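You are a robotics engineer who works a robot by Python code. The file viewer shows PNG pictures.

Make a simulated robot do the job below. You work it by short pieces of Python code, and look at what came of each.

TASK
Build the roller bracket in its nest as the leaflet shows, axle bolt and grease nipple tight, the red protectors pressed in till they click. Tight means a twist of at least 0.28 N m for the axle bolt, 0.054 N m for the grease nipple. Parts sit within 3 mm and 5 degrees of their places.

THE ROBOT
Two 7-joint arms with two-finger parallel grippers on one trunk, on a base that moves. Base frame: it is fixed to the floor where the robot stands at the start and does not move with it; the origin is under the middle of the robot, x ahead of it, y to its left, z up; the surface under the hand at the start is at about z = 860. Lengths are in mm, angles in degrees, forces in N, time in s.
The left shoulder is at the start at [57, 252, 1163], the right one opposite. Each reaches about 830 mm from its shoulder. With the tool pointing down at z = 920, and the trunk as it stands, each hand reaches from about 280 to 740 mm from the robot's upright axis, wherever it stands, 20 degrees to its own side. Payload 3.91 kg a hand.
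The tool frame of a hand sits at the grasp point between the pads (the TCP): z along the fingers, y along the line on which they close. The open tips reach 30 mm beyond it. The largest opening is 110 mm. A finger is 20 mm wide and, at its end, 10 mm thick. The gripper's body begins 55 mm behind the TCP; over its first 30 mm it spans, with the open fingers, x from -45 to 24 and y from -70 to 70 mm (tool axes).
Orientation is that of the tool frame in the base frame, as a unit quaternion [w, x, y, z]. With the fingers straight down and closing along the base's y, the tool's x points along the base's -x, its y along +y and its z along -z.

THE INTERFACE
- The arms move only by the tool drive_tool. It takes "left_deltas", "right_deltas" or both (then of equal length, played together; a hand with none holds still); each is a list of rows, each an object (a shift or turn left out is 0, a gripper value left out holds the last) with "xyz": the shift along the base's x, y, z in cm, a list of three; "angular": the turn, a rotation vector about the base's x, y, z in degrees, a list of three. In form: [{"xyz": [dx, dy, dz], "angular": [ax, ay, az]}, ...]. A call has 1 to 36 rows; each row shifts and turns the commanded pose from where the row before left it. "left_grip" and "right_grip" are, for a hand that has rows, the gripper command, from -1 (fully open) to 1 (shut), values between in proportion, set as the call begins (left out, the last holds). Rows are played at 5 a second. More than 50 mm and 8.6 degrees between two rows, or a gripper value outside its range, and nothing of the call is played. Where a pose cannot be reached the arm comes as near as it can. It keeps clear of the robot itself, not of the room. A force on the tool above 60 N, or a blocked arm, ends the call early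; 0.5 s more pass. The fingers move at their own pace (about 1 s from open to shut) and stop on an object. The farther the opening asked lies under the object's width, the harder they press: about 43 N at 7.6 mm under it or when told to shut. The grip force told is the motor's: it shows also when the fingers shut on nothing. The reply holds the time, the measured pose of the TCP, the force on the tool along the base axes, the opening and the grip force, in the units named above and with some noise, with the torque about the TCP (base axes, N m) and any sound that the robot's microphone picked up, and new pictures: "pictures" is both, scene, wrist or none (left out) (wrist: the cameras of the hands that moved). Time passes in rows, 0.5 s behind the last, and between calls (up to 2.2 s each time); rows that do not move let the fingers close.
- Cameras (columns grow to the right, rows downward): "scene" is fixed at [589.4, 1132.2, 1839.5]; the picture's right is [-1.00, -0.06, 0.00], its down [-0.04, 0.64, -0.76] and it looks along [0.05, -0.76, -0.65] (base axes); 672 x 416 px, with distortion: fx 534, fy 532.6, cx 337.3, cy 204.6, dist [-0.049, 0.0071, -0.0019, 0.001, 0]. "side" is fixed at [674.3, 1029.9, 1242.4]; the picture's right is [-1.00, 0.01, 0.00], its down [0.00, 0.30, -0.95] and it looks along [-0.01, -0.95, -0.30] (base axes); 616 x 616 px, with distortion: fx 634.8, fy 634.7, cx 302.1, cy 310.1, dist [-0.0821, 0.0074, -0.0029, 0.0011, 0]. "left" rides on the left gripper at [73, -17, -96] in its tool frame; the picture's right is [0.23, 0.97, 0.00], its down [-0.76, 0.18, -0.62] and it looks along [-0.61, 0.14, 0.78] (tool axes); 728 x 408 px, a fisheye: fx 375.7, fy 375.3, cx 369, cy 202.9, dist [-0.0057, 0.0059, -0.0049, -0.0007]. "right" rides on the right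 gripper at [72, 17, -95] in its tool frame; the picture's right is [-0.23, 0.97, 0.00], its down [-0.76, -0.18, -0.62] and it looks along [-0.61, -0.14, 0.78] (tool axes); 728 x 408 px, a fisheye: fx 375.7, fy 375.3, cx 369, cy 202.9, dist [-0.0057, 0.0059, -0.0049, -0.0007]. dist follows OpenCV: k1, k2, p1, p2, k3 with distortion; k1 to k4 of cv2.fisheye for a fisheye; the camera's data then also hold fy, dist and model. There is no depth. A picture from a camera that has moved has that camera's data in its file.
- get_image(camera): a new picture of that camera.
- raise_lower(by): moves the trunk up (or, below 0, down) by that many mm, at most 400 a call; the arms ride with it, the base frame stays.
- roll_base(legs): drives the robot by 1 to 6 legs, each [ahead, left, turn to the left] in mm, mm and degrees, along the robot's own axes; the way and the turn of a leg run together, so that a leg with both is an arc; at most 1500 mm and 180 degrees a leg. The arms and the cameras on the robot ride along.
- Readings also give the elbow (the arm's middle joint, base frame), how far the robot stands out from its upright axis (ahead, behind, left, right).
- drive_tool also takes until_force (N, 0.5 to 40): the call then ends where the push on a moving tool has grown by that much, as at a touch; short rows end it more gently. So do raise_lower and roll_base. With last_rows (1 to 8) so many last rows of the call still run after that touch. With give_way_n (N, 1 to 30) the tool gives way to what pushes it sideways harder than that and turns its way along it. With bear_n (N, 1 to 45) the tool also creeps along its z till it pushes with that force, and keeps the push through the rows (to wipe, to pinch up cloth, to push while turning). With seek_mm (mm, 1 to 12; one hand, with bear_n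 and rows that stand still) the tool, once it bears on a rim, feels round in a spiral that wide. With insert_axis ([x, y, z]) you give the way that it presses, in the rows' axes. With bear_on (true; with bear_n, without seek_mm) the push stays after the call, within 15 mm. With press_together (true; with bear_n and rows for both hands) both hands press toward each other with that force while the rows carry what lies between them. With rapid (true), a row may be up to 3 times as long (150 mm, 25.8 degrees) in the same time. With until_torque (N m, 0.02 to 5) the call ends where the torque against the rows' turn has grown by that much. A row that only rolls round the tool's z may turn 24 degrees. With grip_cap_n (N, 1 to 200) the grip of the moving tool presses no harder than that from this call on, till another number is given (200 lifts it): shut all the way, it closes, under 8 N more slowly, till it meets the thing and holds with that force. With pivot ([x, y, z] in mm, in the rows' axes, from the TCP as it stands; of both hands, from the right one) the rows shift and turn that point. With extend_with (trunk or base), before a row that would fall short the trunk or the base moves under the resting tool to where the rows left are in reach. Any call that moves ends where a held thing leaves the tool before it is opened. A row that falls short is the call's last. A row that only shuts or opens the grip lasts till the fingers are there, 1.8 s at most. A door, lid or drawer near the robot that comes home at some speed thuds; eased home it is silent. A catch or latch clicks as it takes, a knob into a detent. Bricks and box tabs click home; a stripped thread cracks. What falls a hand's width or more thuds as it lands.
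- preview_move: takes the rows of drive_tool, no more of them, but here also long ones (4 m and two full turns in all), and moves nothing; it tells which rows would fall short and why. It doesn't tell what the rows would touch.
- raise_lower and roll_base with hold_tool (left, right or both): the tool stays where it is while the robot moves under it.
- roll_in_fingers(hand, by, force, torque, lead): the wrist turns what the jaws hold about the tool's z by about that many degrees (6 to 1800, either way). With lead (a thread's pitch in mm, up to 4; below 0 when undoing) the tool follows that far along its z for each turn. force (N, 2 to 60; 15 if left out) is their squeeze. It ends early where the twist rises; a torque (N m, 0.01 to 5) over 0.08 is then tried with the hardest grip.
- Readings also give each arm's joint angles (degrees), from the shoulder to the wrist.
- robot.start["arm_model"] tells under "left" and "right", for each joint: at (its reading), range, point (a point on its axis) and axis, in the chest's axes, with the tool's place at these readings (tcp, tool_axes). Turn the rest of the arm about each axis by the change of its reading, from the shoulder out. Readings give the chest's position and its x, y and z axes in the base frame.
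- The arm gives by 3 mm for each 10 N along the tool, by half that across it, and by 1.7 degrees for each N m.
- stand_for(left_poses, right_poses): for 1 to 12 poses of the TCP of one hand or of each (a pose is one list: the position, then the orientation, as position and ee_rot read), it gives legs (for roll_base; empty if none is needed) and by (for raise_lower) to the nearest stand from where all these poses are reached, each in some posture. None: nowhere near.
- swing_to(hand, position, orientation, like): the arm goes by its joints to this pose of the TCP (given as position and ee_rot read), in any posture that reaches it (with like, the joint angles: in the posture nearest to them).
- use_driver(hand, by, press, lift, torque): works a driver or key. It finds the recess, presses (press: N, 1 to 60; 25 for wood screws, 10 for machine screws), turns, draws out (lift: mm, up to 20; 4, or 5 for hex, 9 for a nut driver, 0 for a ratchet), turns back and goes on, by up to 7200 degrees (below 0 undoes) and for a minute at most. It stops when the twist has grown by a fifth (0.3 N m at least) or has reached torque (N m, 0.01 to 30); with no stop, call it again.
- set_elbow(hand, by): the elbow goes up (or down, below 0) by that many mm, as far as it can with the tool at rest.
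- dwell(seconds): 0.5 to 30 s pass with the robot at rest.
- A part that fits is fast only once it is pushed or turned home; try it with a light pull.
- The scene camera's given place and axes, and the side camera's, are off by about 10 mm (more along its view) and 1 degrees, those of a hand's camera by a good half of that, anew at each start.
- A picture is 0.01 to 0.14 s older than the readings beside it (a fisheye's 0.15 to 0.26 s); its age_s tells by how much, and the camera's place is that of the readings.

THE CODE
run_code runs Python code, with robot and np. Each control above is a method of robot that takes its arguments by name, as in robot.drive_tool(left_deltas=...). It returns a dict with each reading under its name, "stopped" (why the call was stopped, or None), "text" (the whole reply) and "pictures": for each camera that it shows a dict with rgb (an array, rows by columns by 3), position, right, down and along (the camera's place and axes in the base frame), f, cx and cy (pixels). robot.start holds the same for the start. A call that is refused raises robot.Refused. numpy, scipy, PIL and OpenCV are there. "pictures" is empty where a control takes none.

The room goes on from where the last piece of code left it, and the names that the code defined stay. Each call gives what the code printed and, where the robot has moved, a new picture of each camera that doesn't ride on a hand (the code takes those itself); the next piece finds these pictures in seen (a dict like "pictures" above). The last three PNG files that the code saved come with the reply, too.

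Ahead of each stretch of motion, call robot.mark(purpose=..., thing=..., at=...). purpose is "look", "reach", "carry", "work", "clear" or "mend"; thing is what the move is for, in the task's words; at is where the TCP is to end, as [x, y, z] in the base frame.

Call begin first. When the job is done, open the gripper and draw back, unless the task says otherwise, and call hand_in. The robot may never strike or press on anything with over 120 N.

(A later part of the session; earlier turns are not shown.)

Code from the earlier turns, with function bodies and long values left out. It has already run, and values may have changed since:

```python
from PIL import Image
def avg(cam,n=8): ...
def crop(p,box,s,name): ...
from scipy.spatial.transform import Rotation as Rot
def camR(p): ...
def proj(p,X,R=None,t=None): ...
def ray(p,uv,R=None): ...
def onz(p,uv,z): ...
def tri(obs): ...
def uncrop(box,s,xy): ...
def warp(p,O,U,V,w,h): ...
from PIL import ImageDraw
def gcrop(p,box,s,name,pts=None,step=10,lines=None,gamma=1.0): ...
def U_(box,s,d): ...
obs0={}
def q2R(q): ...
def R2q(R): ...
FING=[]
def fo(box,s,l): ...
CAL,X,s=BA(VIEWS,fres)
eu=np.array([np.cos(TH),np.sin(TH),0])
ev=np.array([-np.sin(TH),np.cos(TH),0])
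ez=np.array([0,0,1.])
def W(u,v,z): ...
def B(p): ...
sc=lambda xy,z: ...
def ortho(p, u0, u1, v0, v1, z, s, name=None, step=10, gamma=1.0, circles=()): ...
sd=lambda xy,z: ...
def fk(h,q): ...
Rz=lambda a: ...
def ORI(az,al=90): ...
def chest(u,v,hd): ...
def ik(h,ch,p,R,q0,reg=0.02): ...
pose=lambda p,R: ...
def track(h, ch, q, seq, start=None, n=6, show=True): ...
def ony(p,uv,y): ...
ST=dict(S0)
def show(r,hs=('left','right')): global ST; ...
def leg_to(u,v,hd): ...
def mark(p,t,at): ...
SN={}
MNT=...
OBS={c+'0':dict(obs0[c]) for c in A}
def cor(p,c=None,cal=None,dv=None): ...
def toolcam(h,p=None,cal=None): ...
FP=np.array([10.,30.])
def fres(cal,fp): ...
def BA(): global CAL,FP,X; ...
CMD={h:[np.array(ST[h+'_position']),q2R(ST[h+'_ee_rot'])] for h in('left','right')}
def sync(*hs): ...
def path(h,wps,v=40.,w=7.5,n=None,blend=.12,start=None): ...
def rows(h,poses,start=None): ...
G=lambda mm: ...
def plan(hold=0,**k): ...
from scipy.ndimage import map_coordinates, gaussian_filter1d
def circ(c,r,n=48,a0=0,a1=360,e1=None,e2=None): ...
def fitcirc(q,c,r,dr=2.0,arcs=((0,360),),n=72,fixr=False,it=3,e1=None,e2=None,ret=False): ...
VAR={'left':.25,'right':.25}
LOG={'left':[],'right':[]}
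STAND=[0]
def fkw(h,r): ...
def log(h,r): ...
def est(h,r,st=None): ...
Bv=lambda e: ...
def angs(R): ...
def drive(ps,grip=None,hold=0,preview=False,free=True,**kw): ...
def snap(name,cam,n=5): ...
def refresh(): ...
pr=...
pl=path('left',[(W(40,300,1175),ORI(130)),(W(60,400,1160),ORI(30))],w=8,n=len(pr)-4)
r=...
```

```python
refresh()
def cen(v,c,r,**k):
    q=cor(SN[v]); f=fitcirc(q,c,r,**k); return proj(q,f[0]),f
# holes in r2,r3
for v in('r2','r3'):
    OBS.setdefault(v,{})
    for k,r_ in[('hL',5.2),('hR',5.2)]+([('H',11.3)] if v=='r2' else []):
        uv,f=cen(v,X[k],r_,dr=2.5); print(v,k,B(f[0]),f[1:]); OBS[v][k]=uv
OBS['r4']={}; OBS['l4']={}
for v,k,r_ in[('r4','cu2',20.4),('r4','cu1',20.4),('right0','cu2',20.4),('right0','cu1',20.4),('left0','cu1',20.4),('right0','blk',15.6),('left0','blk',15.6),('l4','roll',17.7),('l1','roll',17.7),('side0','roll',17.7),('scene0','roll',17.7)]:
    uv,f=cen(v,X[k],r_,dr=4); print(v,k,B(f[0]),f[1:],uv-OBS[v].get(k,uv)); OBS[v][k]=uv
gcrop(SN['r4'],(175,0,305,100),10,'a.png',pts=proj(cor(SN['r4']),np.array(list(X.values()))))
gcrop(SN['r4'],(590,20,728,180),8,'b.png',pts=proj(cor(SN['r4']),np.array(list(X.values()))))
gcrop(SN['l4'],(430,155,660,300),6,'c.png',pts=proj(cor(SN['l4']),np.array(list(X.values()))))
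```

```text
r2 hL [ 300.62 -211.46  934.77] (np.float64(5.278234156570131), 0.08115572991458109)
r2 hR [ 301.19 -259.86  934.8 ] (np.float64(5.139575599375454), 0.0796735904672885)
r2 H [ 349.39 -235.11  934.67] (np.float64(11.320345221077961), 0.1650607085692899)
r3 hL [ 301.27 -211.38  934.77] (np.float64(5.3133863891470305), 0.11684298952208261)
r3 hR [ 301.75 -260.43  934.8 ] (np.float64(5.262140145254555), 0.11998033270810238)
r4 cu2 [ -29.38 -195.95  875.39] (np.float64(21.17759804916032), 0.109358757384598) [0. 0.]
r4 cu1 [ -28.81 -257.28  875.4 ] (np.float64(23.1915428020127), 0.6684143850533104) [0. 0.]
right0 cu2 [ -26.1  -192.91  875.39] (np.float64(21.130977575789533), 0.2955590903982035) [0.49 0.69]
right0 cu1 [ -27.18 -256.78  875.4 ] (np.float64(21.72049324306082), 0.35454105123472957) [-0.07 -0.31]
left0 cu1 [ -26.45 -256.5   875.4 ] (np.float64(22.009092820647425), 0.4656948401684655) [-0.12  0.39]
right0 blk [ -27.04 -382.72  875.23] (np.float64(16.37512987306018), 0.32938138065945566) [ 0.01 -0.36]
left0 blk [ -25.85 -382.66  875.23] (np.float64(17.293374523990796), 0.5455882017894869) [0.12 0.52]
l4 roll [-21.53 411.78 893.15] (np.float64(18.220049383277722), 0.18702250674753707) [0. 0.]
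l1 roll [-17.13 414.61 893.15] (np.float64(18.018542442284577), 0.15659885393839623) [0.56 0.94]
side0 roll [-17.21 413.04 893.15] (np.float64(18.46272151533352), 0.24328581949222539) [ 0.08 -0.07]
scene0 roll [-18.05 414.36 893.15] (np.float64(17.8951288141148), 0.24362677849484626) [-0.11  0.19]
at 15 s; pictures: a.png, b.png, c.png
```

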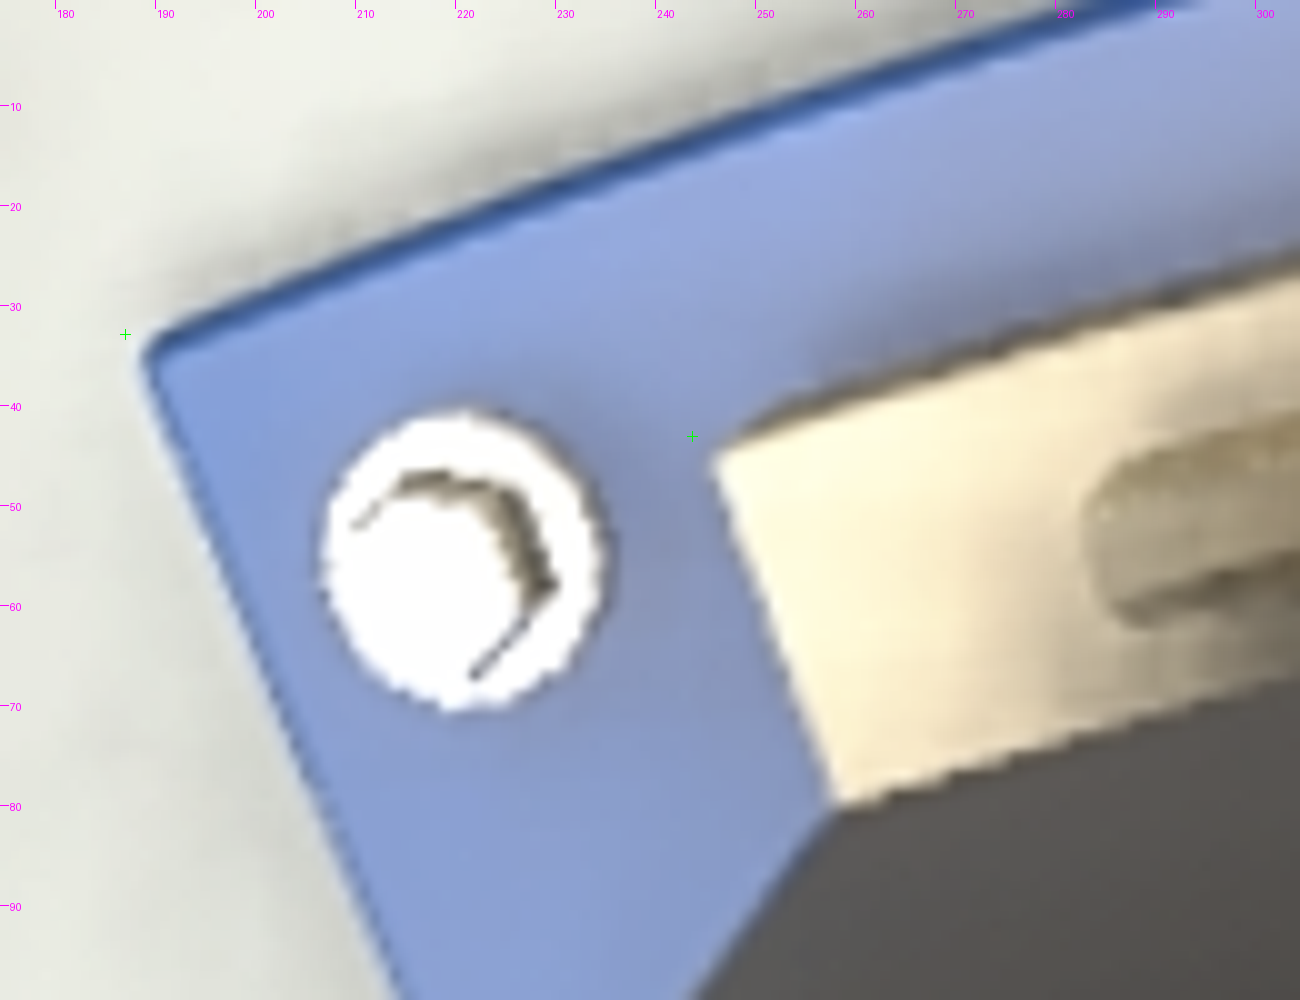

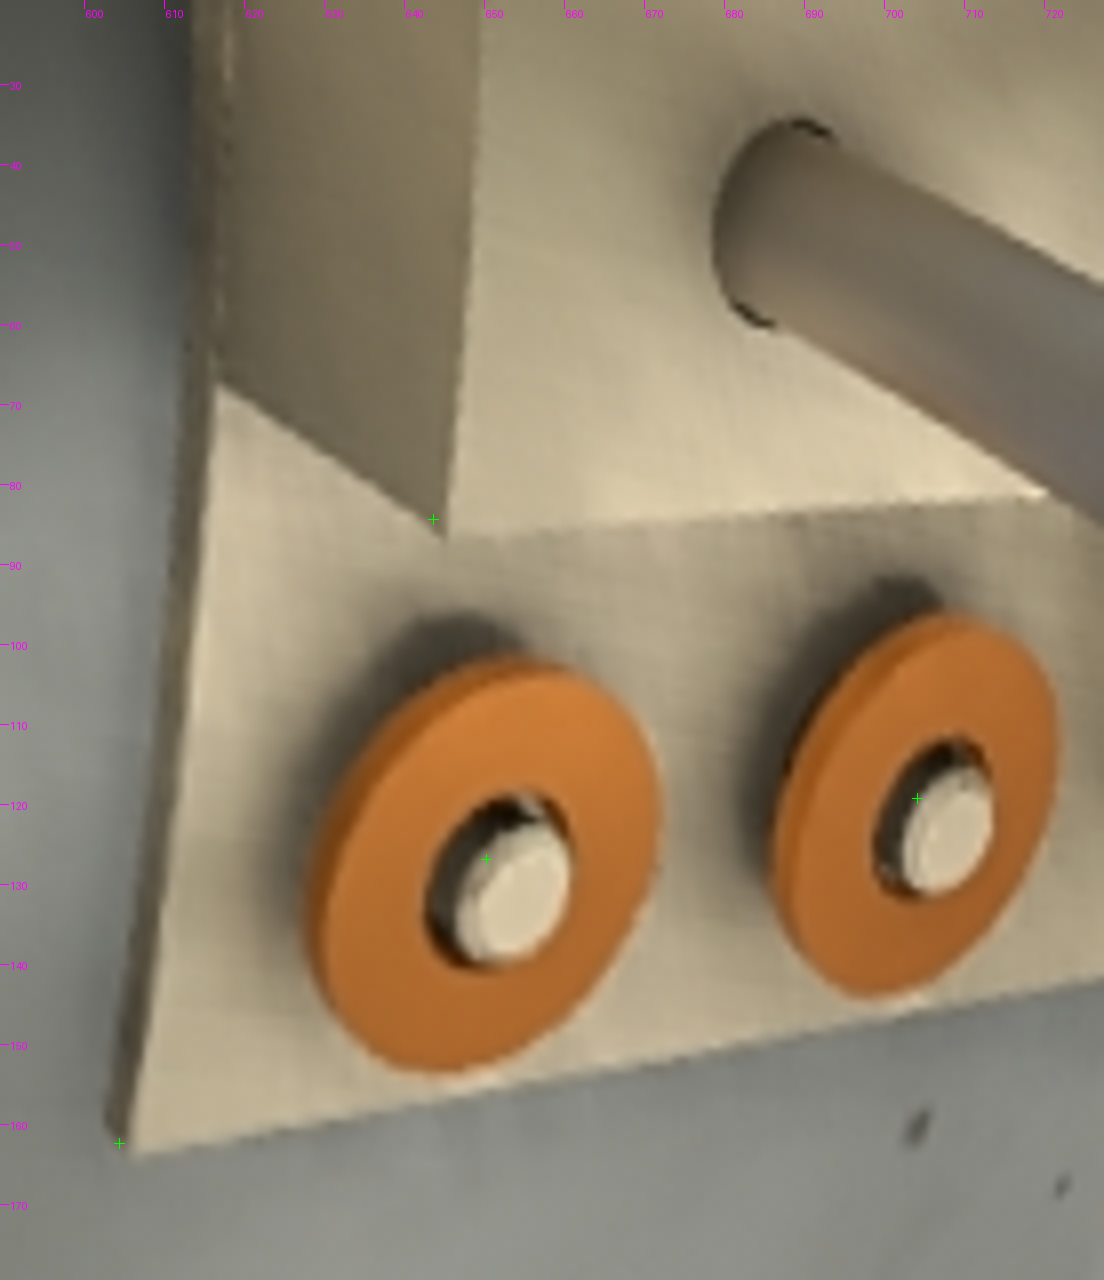

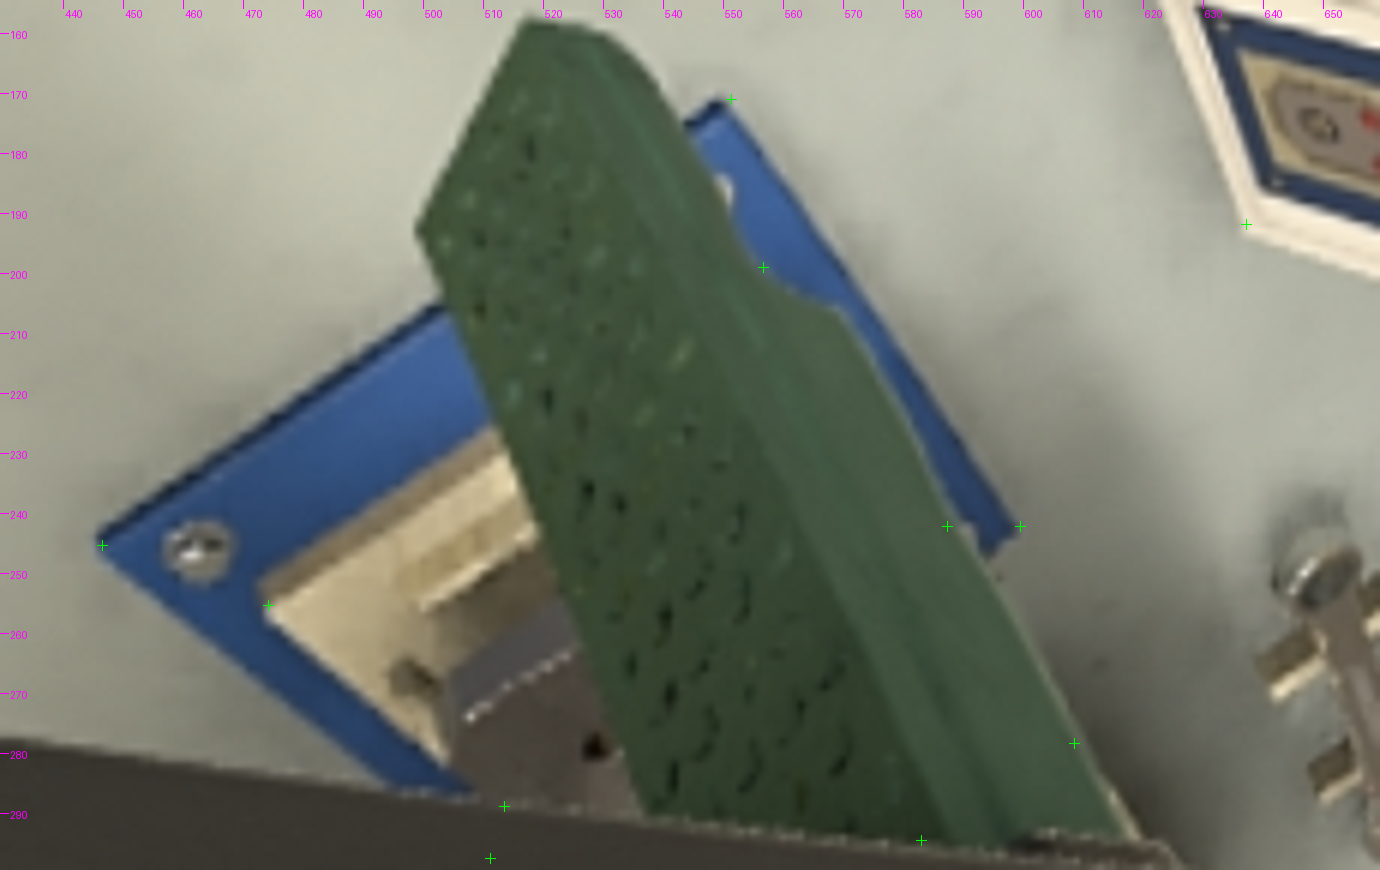

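```python
OBS['r4'].update(U_((175,0),10,dict(bFL=(143,368),cFL=(711,461)))); OBS['r4'].update(U_((590,20),8,dict(kNL=(444,542),tNL=(131,1160),cu2=(497,880),cu1=(930,818))))
OBS['l4'].update(U_((430,155),6,dict(bNL=(97,551),bFL=(728,108),bFR=(1018,533),cNL=(264,615),lBR=(1240,232))))
for v in('right0','left0'):
    for k in('cu1','cu2','blk'):
        if k in OBS[v]: OBS[v][k]=obs0[v[:-1]][k]
OBS['r3'].update(U_((0,0),2,dict(qR=(518,160),qL=(934,66))))
OBS['r4'].update(hR4=OBS['r3']['hR'],hL4=OBS['r3']['hL'],qR4=OBS['r3']['qR'],H4=uncrop((0,0),2,(805,603)))
OBS['s4']=U_((230,230),7,dict(H4=(696,417),L4=(693,689),qR4=(273,790),hL4=(520,373)))
OBS['l4']['L4']=uncrop((430,155),6,(596,747))
FING.append(('side',SN['s2'],SN['r2']['tcp'],SN['r2']['R'],fo((170,180),10,[(-1,-55,(453,737)),(1,-55,(545,741)),(-1,63,(184,855)),(1,55,(291,857))])))
FING.append(('side',SN['s4'],SN['r4']['tcp'],SN['r4']['R'],fo((230,230),7,[(1,-48,(417,638)),(-1,-40,(521,637))])))
sdv=BA()
for k in X: print(k,B(X[k]),sdv[k])
print(fres(CAL,FP))
for v in OBS: print(v,SN[v].get('dv'))
q=cor(SN['r4']); ortho(q,40,105,-110,110,X['cFL'][2],7,'a.png')
ortho(cor(SN['side0']),-90,90,-80,80,X['cFL'][2],6,'b.png')
ortho(cor(SN['left0']),-90,90,-80,80,X['cFL'][2],6,'c.png',gamma=2)
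```

```text
rms 0.6113250563345894 [ 9.77 30.01]
scene [-0.72 -0.31 -6.46 -0.68  0.08 -0.38] [3.81 4.18 3.06 0.16 0.15 0.12]
side [-2.41 -0.4  -5.09 -0.06  0.61 -0.21] [1.47 1.49 1.29 0.07 0.08 0.07]
left [-4.76  2.66 -1.22  0.26  0.09 -0.77] [0.47 0.48 0.69 0.1  0.08 0.07]
right [ -4.93  -7.63 -13.8    0.4   -0.14   0.05] [0.49 0.47 0.59 0.1  0.08 0.08]
H [ 346.86 -234.65  937.83] [0.75 0.58 0.94]
H4 [-18.46   1.4  985.7 ] [0.87 0.59 0.89]
L4 [-20.89   5.61 925.34] [0.84 1.86 1.26]
bFL [ 92.03 101.03 866.03] [0.45 0.43 0.76]
bFR [ 92.07 -98.   866.06] [0.47 0.51 0.79]
bNL [-96.14 100.57 866.04] [0.59 0.68 0.78]
bNR [-96.31 -97.74 866.05] [0.62 0.66 0.78]
blk [ -26.86 -382.4   877.34] [0.58 0.69 1.18]
bolt [  42.95 -198.69  963.06] [0.43 0.43 0.79]
bush [ -27.3  -319.34  895.33] [0.67 0.64 1.05]
cFL [ 75.66  63.48 878.52] [0.39 0.41 0.76]
cFR [ 75.43 -60.96 878.53] [0.53 0.47 0.79]
cNL [-73.72  63.22 878.71] [0.58 0.62 0.77]
cNR [-73.95 -60.95 878.47] [0.58 0.64 0.76]
cu1 [ -27.5  -256.6   877.86] [0.48 0.52 0.73]
cu2 [ -27.42 -193.89  877.83] [0.5  0.49 0.73]
hL [ 298.82 -211.39  937.93] [0.58 0.42 0.93]
hL4 [ 28.88 -22.13 986.35] [0.62 0.45 0.84]
hR [ 299.4  -259.16  937.92] [0.51 0.58 0.93]
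kFL [  72.81 -163.17  898.79] [0.47 0.47 0.74]
kFR [  72.73 -413.68  898.76] [0.58 0.7  0.76]
kNL [  17.59 -163.76  898.74] [0.46 0.47 0.72]
kNR [  18.05 -413.6   898.73] [0.55 0.68 0.75]
lBL [215.29 371.42 863.76] [0.92 1.25 1.04]
lBR [190.16 -48.88 863.63] [0.66 0.89 1.01]
lTR [ 341.33  -60.56 1124.18] [1.37 4.31 1.4 ]
nip [  42.82 -253.57  915.96] [0.52 0.5  0.97]
pR [ 268.19 -285.73  936.46] [1.38 1.4  1.82]
qL [ 265.1  -185.33  860.74] [0.47 0.38 0.98]
qR [ 266.12 -285.72  860.69] [0.44 0.54 0.98]
qR4 [ 61.76  52.21 907.46] [0.42 0.52 0.96]
red1 [  42.86 -358.42  909.57] [0.53 0.64 0.94]
red2 [  43.22 -308.89  909.21] [0.5  0.56 0.92]
roll [-19.41 412.05 896.63] [0.67 0.74 1.  ]
tNL [ -62.01 -163.74  864.65] [0.54 0.48 0.81]
tNR [ -61.81 -412.42  864.82] [0.65 0.74 0.88]
[ 1.25 -0.87  1.73 -0.05 -1.07  0.63 -1.73 -1.13  1.64  0.05  0.43  0.95 -0.68 -0.69 -2.52  0.44  1.13 -0.09  0.5  -0.15 -0.12 -0.09 -0.23  0.17  0.82 -0.37
  0.52 -0.13 -1.04 -0.37 -0.23  0.11 -0.57 -1.13 -1.76 -0.78  0.33 -0.69  0.5  -1.18  0.29 -2.85 -0.92 -3.09]
scene0 None
side0 None
left0 [ 0.08 -0.04  0.14 -0.04 -0.05  0.02]
right0 [ 0.49  0.03  0.17  0.03 -0.06 -0.  ]
r1 [-0.45  0.2   0.28  0.02  0.03  0.02]
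l1 [-0.83 -0.09  0.02 -0.    0.05 -0.01]
r2 [-0.14 -0.06  0.19  0.01  0.02 -0.  ]
r3 [ 0.23 -0.03 -0.14 -0.01 -0.01  0.  ]
r4 [ 0.07  0.04 -0.02  0.02 -0.03 -0.02]
l4 [ 0.12 -0.17 -0.   -0.07 -0.02 -0.01]
s4 None
at 15 s; pictures: a.png, b.png, c.png
```

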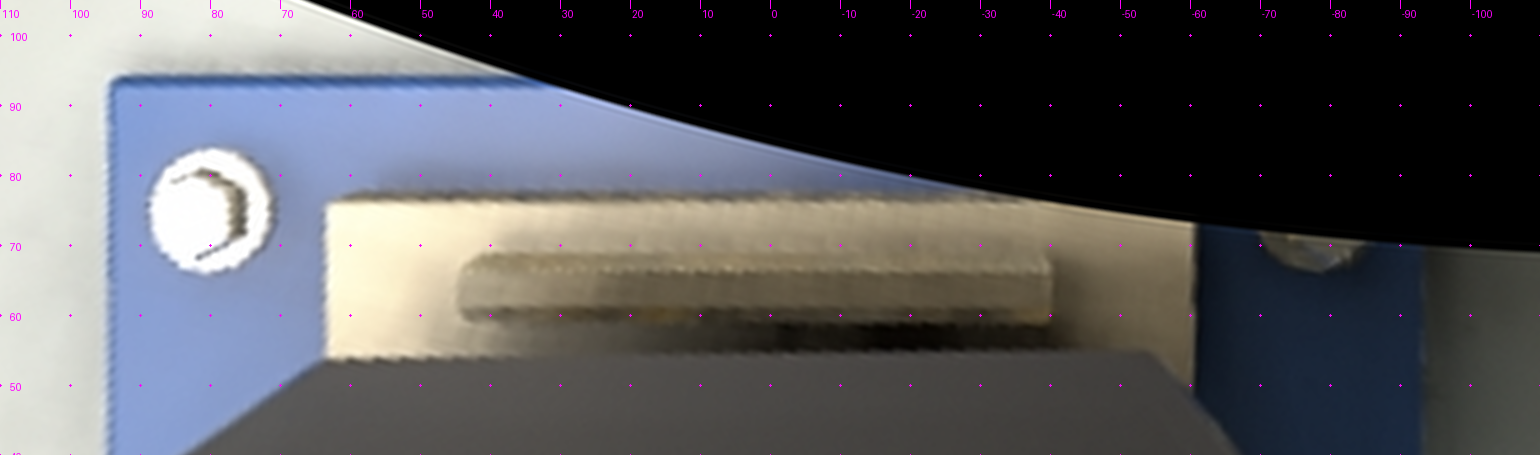

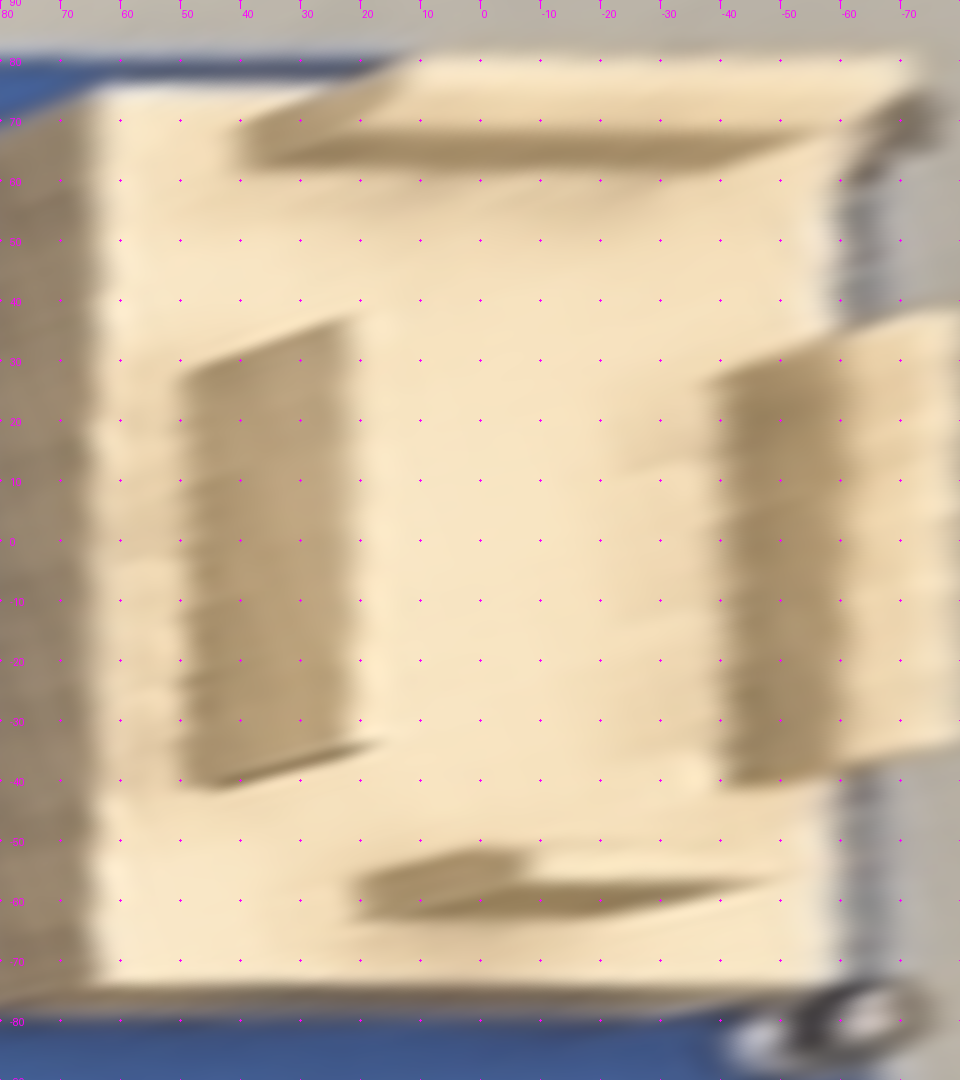

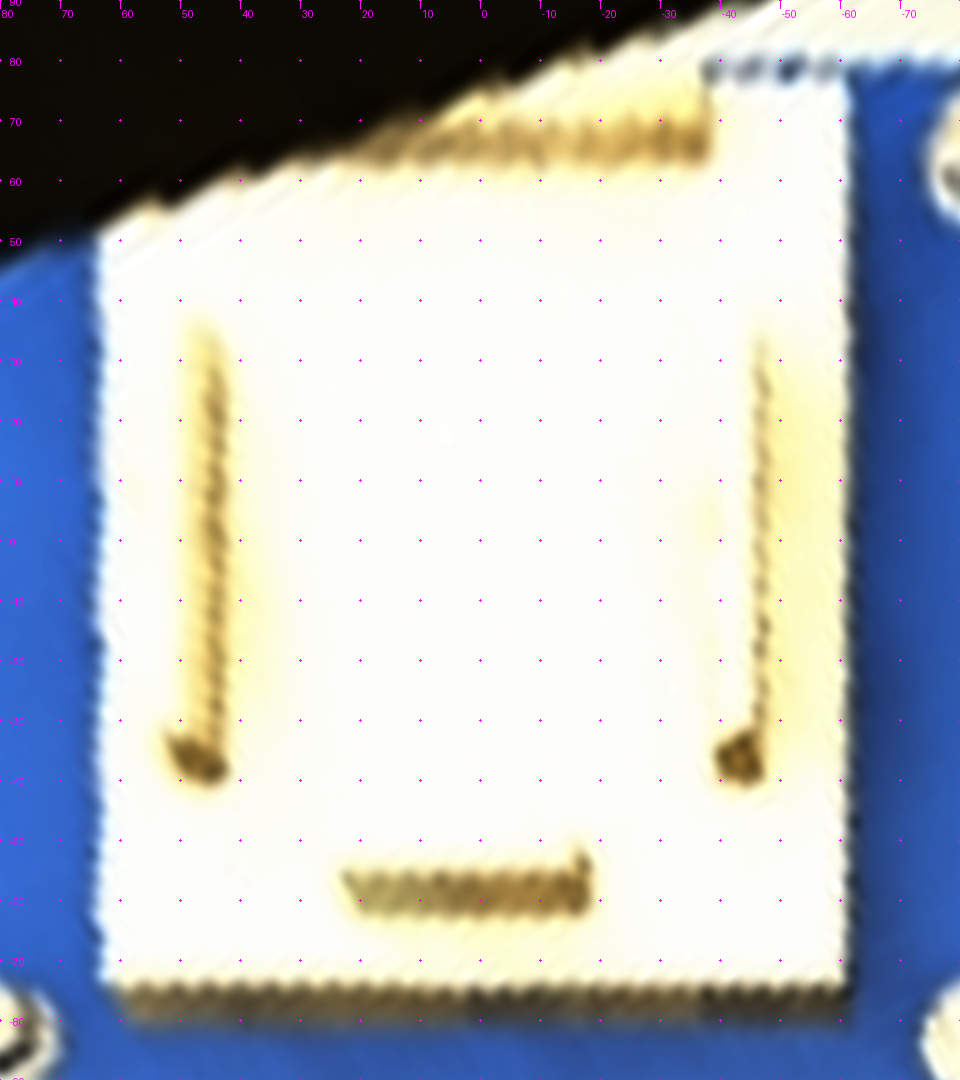

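```python
p0=B(est('right',ST)[0]); print(p0,B(CMD['right'][0]),angs(CMD['right'][1]))
u,v=p0[0]-2.3,p0[1]-0.1
pr=path('right',[(W(u,v,p0[2]-12),ORI(-0.15)),(W(u,v,p0[2]-35),None)],v=5)
r=drive({'right':pr},until_force=22,free=False)
snap('r5','right'); snap('s5','side')
gcrop(SN['r5'],(0,0,728,408),2,'a.png',step=50)
gcrop(SN['s5'],(230,250,400,410),7,'b.png',gamma=.7)
```

```text
[ 19.14   1.48 978.75] [ 19.09   1.48 978.8 ] [ 0.47 90.1   0.25]
t 17.8 stopped: stopped in row 9 (right hand): the force on the tool changed by as much as was asked; the commanded pose now lies on the row's line, as far along as the tool got
  right [ 18.28   1.21 950.2 ] az -0.23 al 90.00 roll 0.00 F [ -1.08   0.37 -26.6 ] M [0.07 0.09 0.07] gap 80.2 42.6 q [ 122.    7. -102.  111.  -86.   77.  104.]
  > right joints allow a turn about the tool's z of: [70.0, -270.0]
  > stopped in row 9 (right hand): the force on the tool changed by as much as was asked; the commanded pose now lies on the row's line, as far along as the tool got
  est [ 17.88   1.33 949.8 ] [-0.34 90.02  0.02] est-cmd [ 1.04 -0.05  6.05] [-0.01  0.02 -0.19]
at 18 s; pictures: scene, side, a.png, b.png
```

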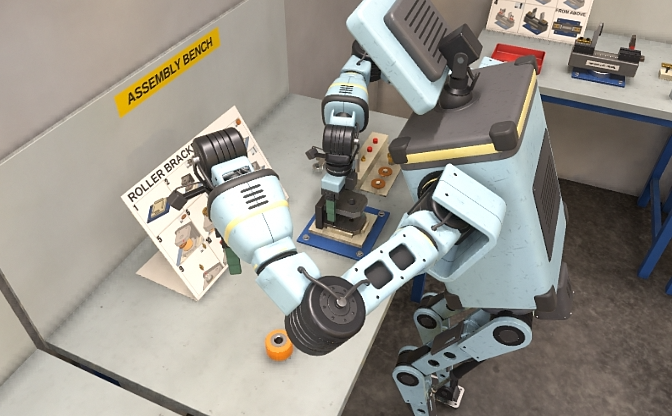

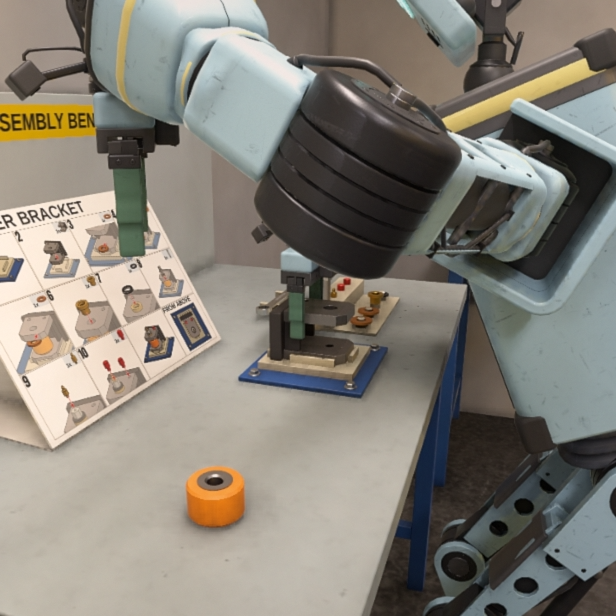

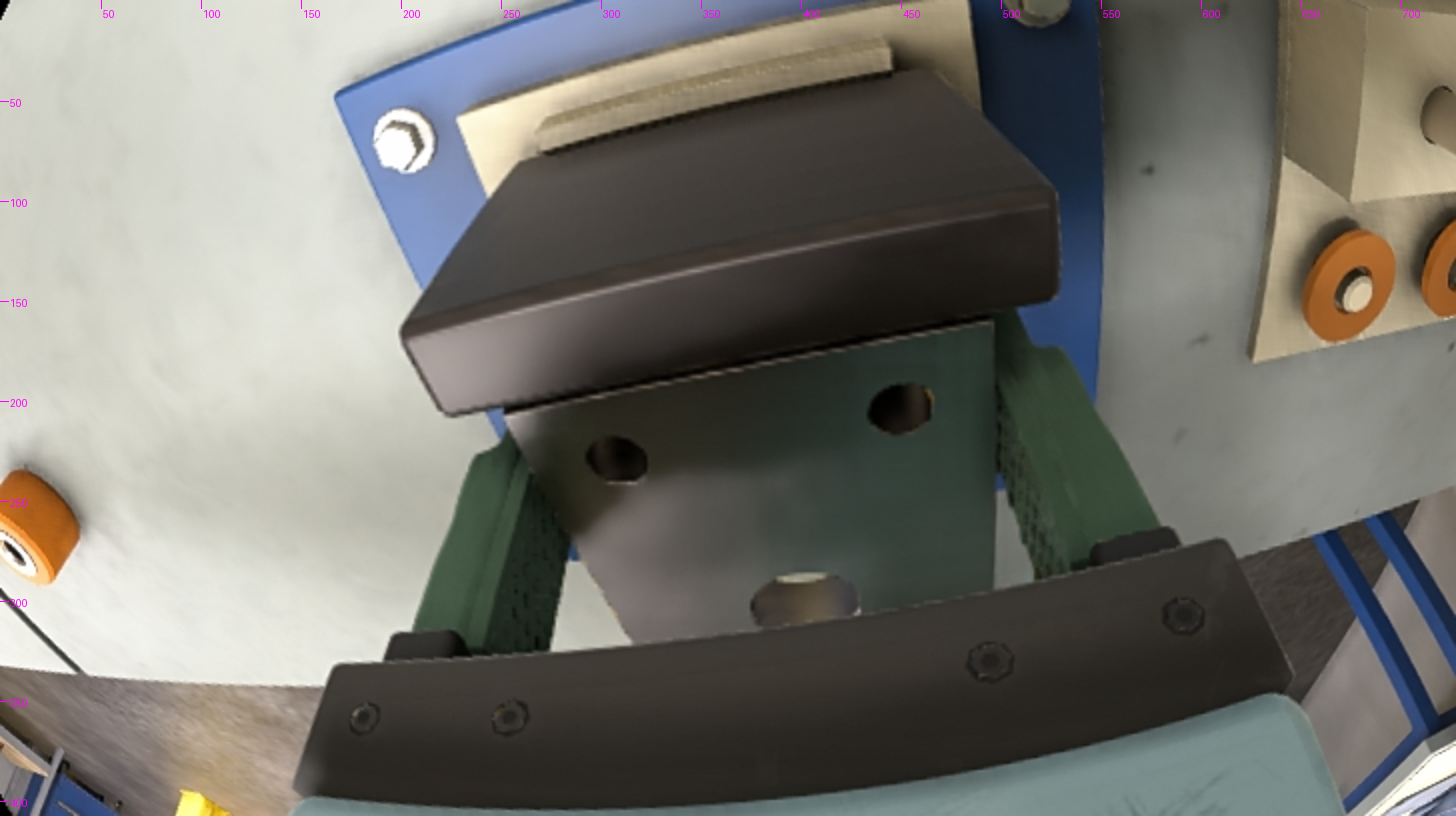

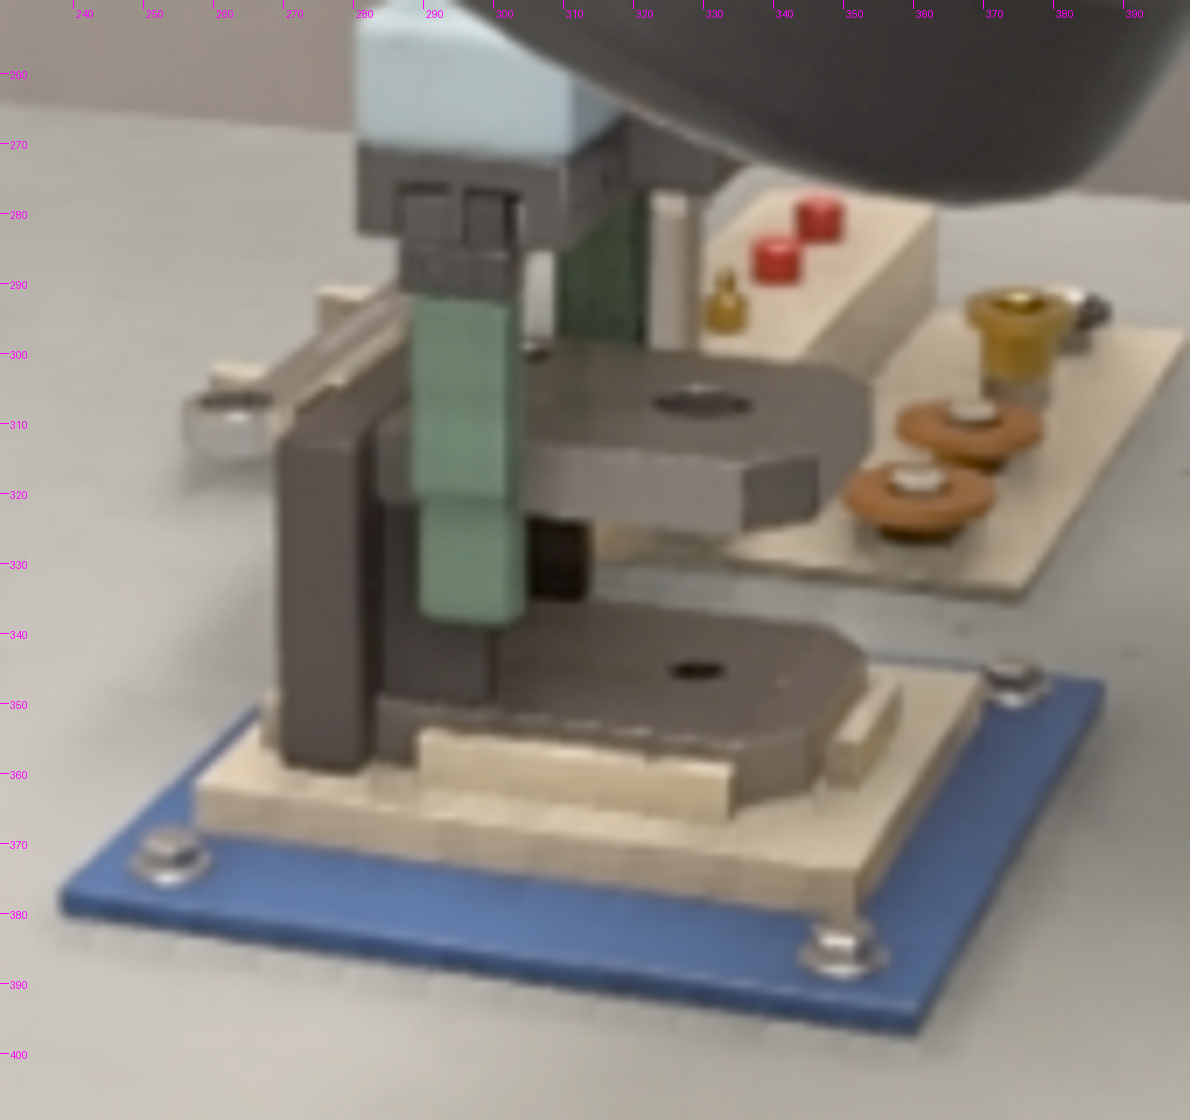

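```python
def vplane(q,O_,e1,a0,a1,z0,z1,s,name=None,step=5,gamma=1.0):
    w=int((a1-a0)*s); h=int((z1-z0)*s)
    a=warp(q,O_*[1,1,0]+e1*a0+ez*z1,e1*(a1-a0),-ez*(z1-z0),w,h)
    a=(255*(a/255.)**gamma).astype(np.uint8); im=Image.fromarray(a); d=ImageDraw.Draw(im)
    for z in range(int(np.ceil(z0/step))*step,int(z1)+1,step):
        y=(z1-z)*s; d.text((2,y-5),str(z),fill=(255,0,255))
        for t in range(int(np.ceil(a0/step))*step,int(a1)+1,step):
            x=(t-a0)*s; d.ellipse([x-1,y-1,x+1,y+1],fill=(255,0,255))
    for t in range(int(np.ceil(a0/step))*step,int(a1)+1,step): d.text(((t-a0)*s-5,2),str(t),fill=(255,0,255))
    if name: im.save(name)
    return im
def prof(q,P0,P1,d,lo,hi,n=40):
    """mean colour along the line P0-P1 shifted by t*d; prints edges"""
    t=np.arange(lo,hi,.05); L=np.linspace(P0,P1,n); uv=proj(q,L[None]+t[:,None,None]*d)
    I=np.stack([map_coordinates(q['f32'][...,j],[uv[...,1],uv[...,0]],order=3,mode='nearest') for j in range(3)],-1).mean(1)
    g=np.linalg.norm(np.gradient(I,axis=0),axis=1)*20
    from scipy.signal import find_peaks
    i,_=find_peaks(g,prominence=g.max()*.12); return [(round(float(t[k]),2),round(float(g[k]),1)) for k in i]
q=cor(SN['s4'])
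print(prof(q,W(-34,41.2,0),W(-12,41.4,0),ez,900,995))
print(prof(q,W(-42,37,0),W(-48,31,0),ez,900,995))
vplane(q,W(0,41.5,0),-eu,-70,60,895,1000,10,'a.png',gamma=.6)
q=cor(SN['r5']); c=X['cu2']; d=(q['position']-c)*[1,1,0]; d/=np.linalg.norm(d); a=np.degrees(np.arctan2(d@ev,d@eu))
f=fitcirc(q,c,21,arcs=[(a+80,a+280)]); print(B(f[0]),f[1:]); e=np.cross(ez,d)
print(prof(q,f[0]+d*f[1]-e*2,f[0]+d*f[1]+e*2,ez,-8,4))
gcrop(SN['r5'],(640,105,710,180),14,'b.png')
q=cor(SN['side0']); c=X['roll']; d=(q['position']-c)*[1,1,0]; d/=np.linalg.norm(d); e=np.cross(ez,d)
f=fitcirc(q,c,18); c=f[0]; print(B(c),f[1:]); print(prof(q,c-ez*15,c-ez*25,e,-35,35)); print(prof(q,c+d*29-e*2,c+d*29+e*2,ez,-45,12))
gcrop(SN['r4'],(0,205,60,280),14,'c.png')
```

```text
[(907.25, 39.7), (921.1, 9.8), (923.4, 32.2), (935.3, 15.6), (938.5, 13.2), (950.15, 26.5), (964.9, 51.2), (969.8, 40.7), (984.45, 8.8), (986.65, 31.0)]
[(907.0, 13.6), (921.4, 7.3), (947.75, 25.5), (950.65, 8.4), (969.6, 41.9), (984.75, 28.4), (987.1, 7.0)]
[ -26.84 -193.86  877.83] (np.float64(20.999439500750366), 0.1350632905452187)
[(-3.75, 70.6), (0.1, 37.4)]
[-19.17 412.08 896.63] (np.float64(18.330103115606256), 0.261340472562102)
[(-28.75, 59.8), (-15.85, 11.3), (28.6, 60.9)]
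[(-38.0, 29.6), (-33.2, 37.9), (-3.55, 58.9), (6.5, 111.4)]
at 18 s; pictures: a.png, b.png, c.png
```

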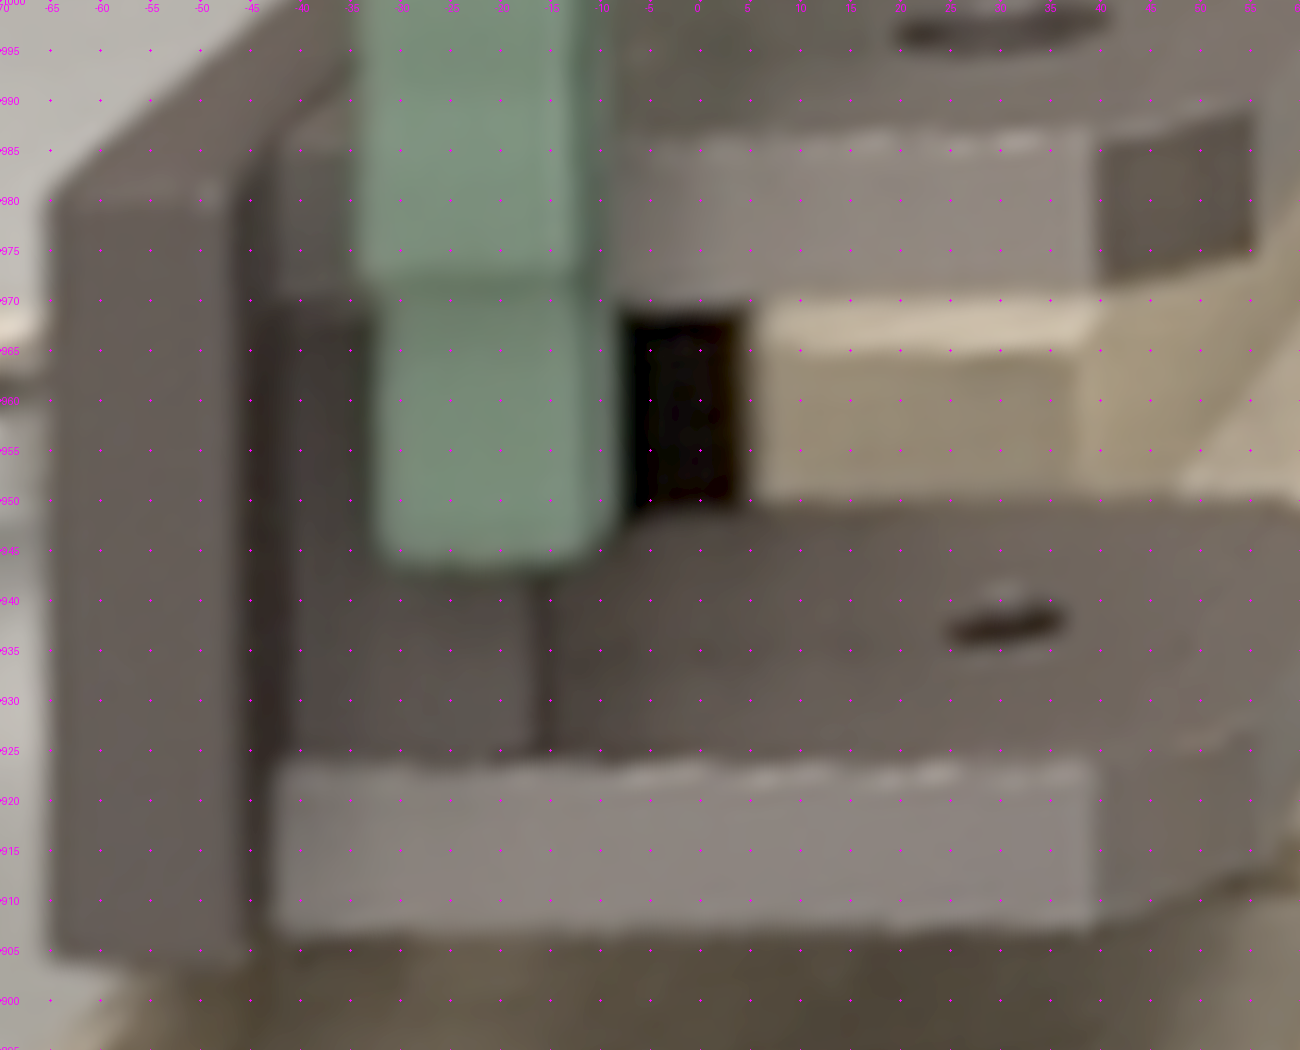

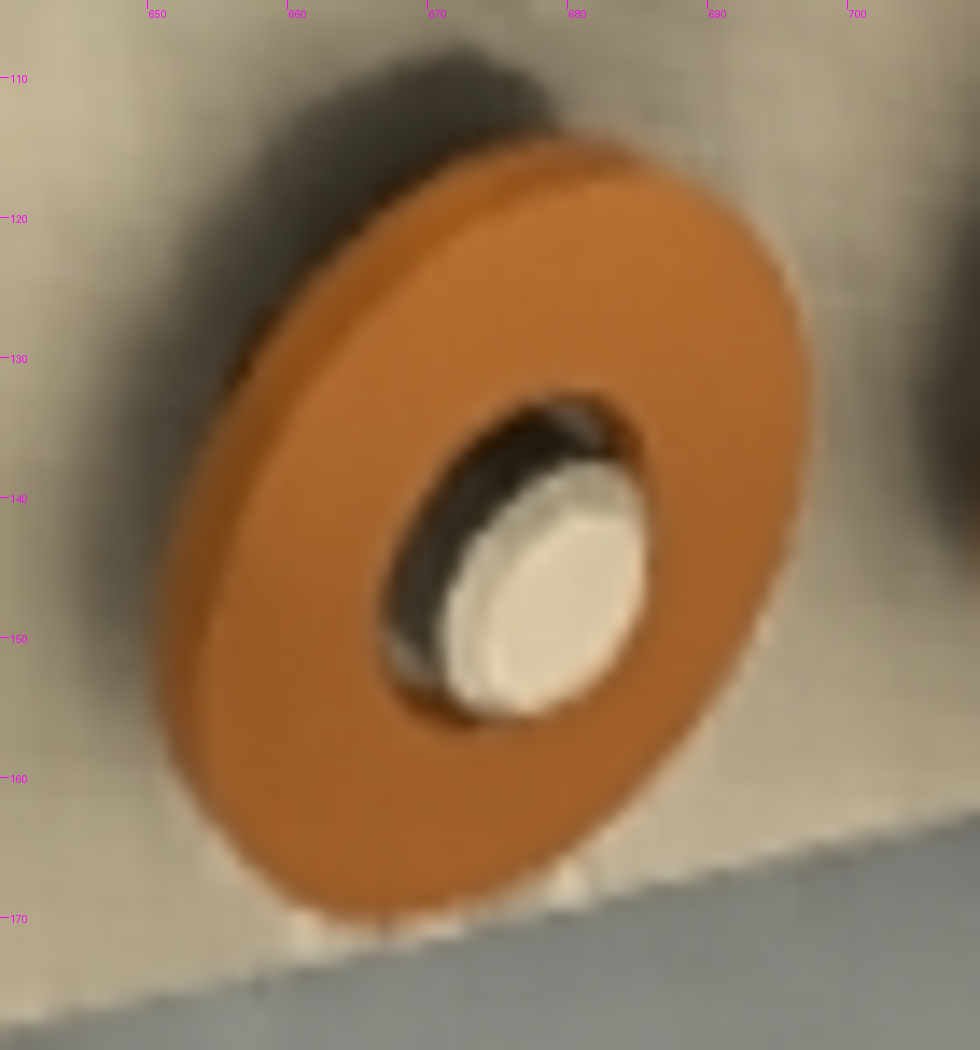

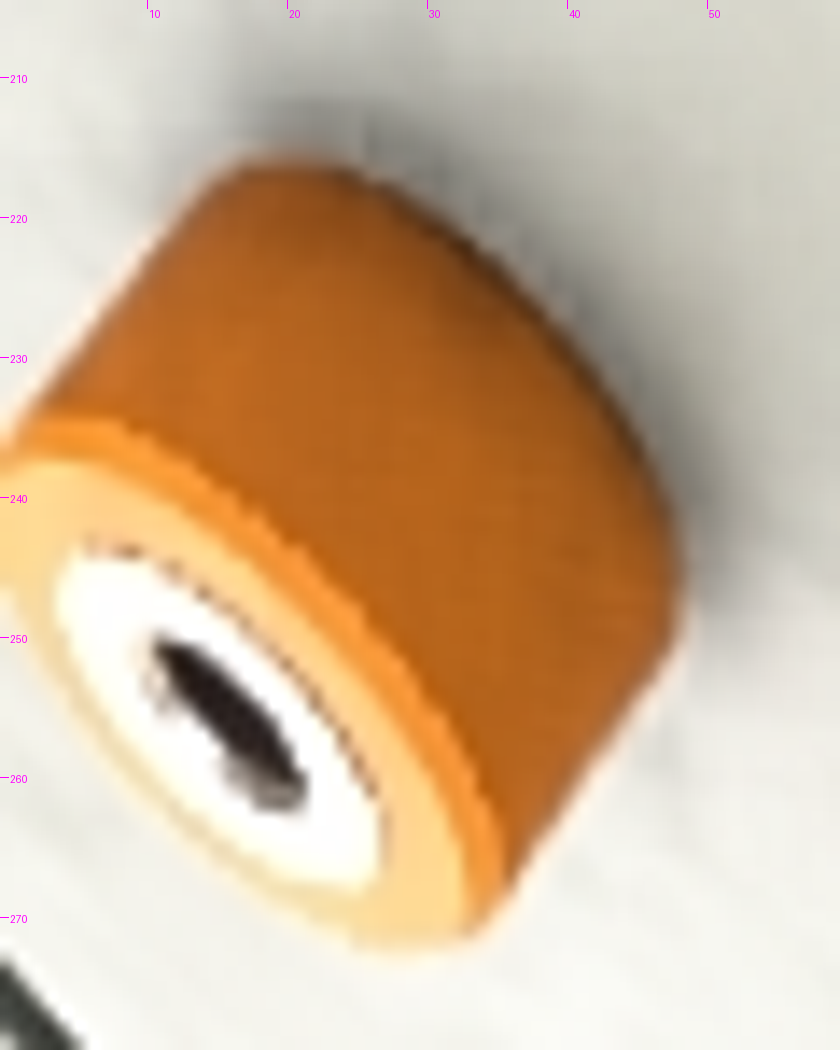

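```python
p0=B(CMD['right'][0])
r=drive({'right':path('right',[(W(p0[0],p0[1],p0[2]-3),None)],n=1)},free=False)
mark('clear','bracket',W(p0[0],p0[1]-10,1030))
r=drive({'right':[tuple(CMD['right'])]*2+path('right',[(W(p0[0],p0[1],1000),None),(W(p0[0],p0[1]-10,1030),ORI(5))],v=30)},grip={'right':98})
snap('r6','right'); snap('s6','side')
gcrop(SN['r6'],(0,0,728,408),2,'a.png',step=50)
```

```text
t 18.2 stopped: None
  right [ 18.12   1.05 950.1 ] az -0.34 al 89.89 roll -0.02 F [ -0.14  -1.74 -20.  ] M [ 0.25  0.01 -0.02] gap 80.2 43.0 q [ 122.    7. -102.  111.  -86.   77.  104.]
  > right joints allow a turn about the tool's z of: [70.0, -270.0]
  est [ 17.69   1.1  950.11] [-0.39 89.84 -0.03] est-cmd [-0.19 -0.23  3.31] [-0.01 -0.18 -0.06]
t 20.7 stopped: None
  right [  16.16   -7.98 1029.5 ] az 4.99 al 89.90 roll -0.13 F [-0.12 -0.57  0.1 ] M [ 0.   -0.01 -0.01] gap 98.0 0.0 q [128.  10. -93. 112. -77.  84.  96.]
  > right joints allow a turn about the tool's z of: [100.0, -270.0]
  est [  16.72   -8.33 1029.99] [ 4.91 89.82 -0.12] est-cmd [-1.16  0.34 -0.01] [ 0.07 -0.2  -0.09]
at 21 s; pictures: scene, side, a.png
```

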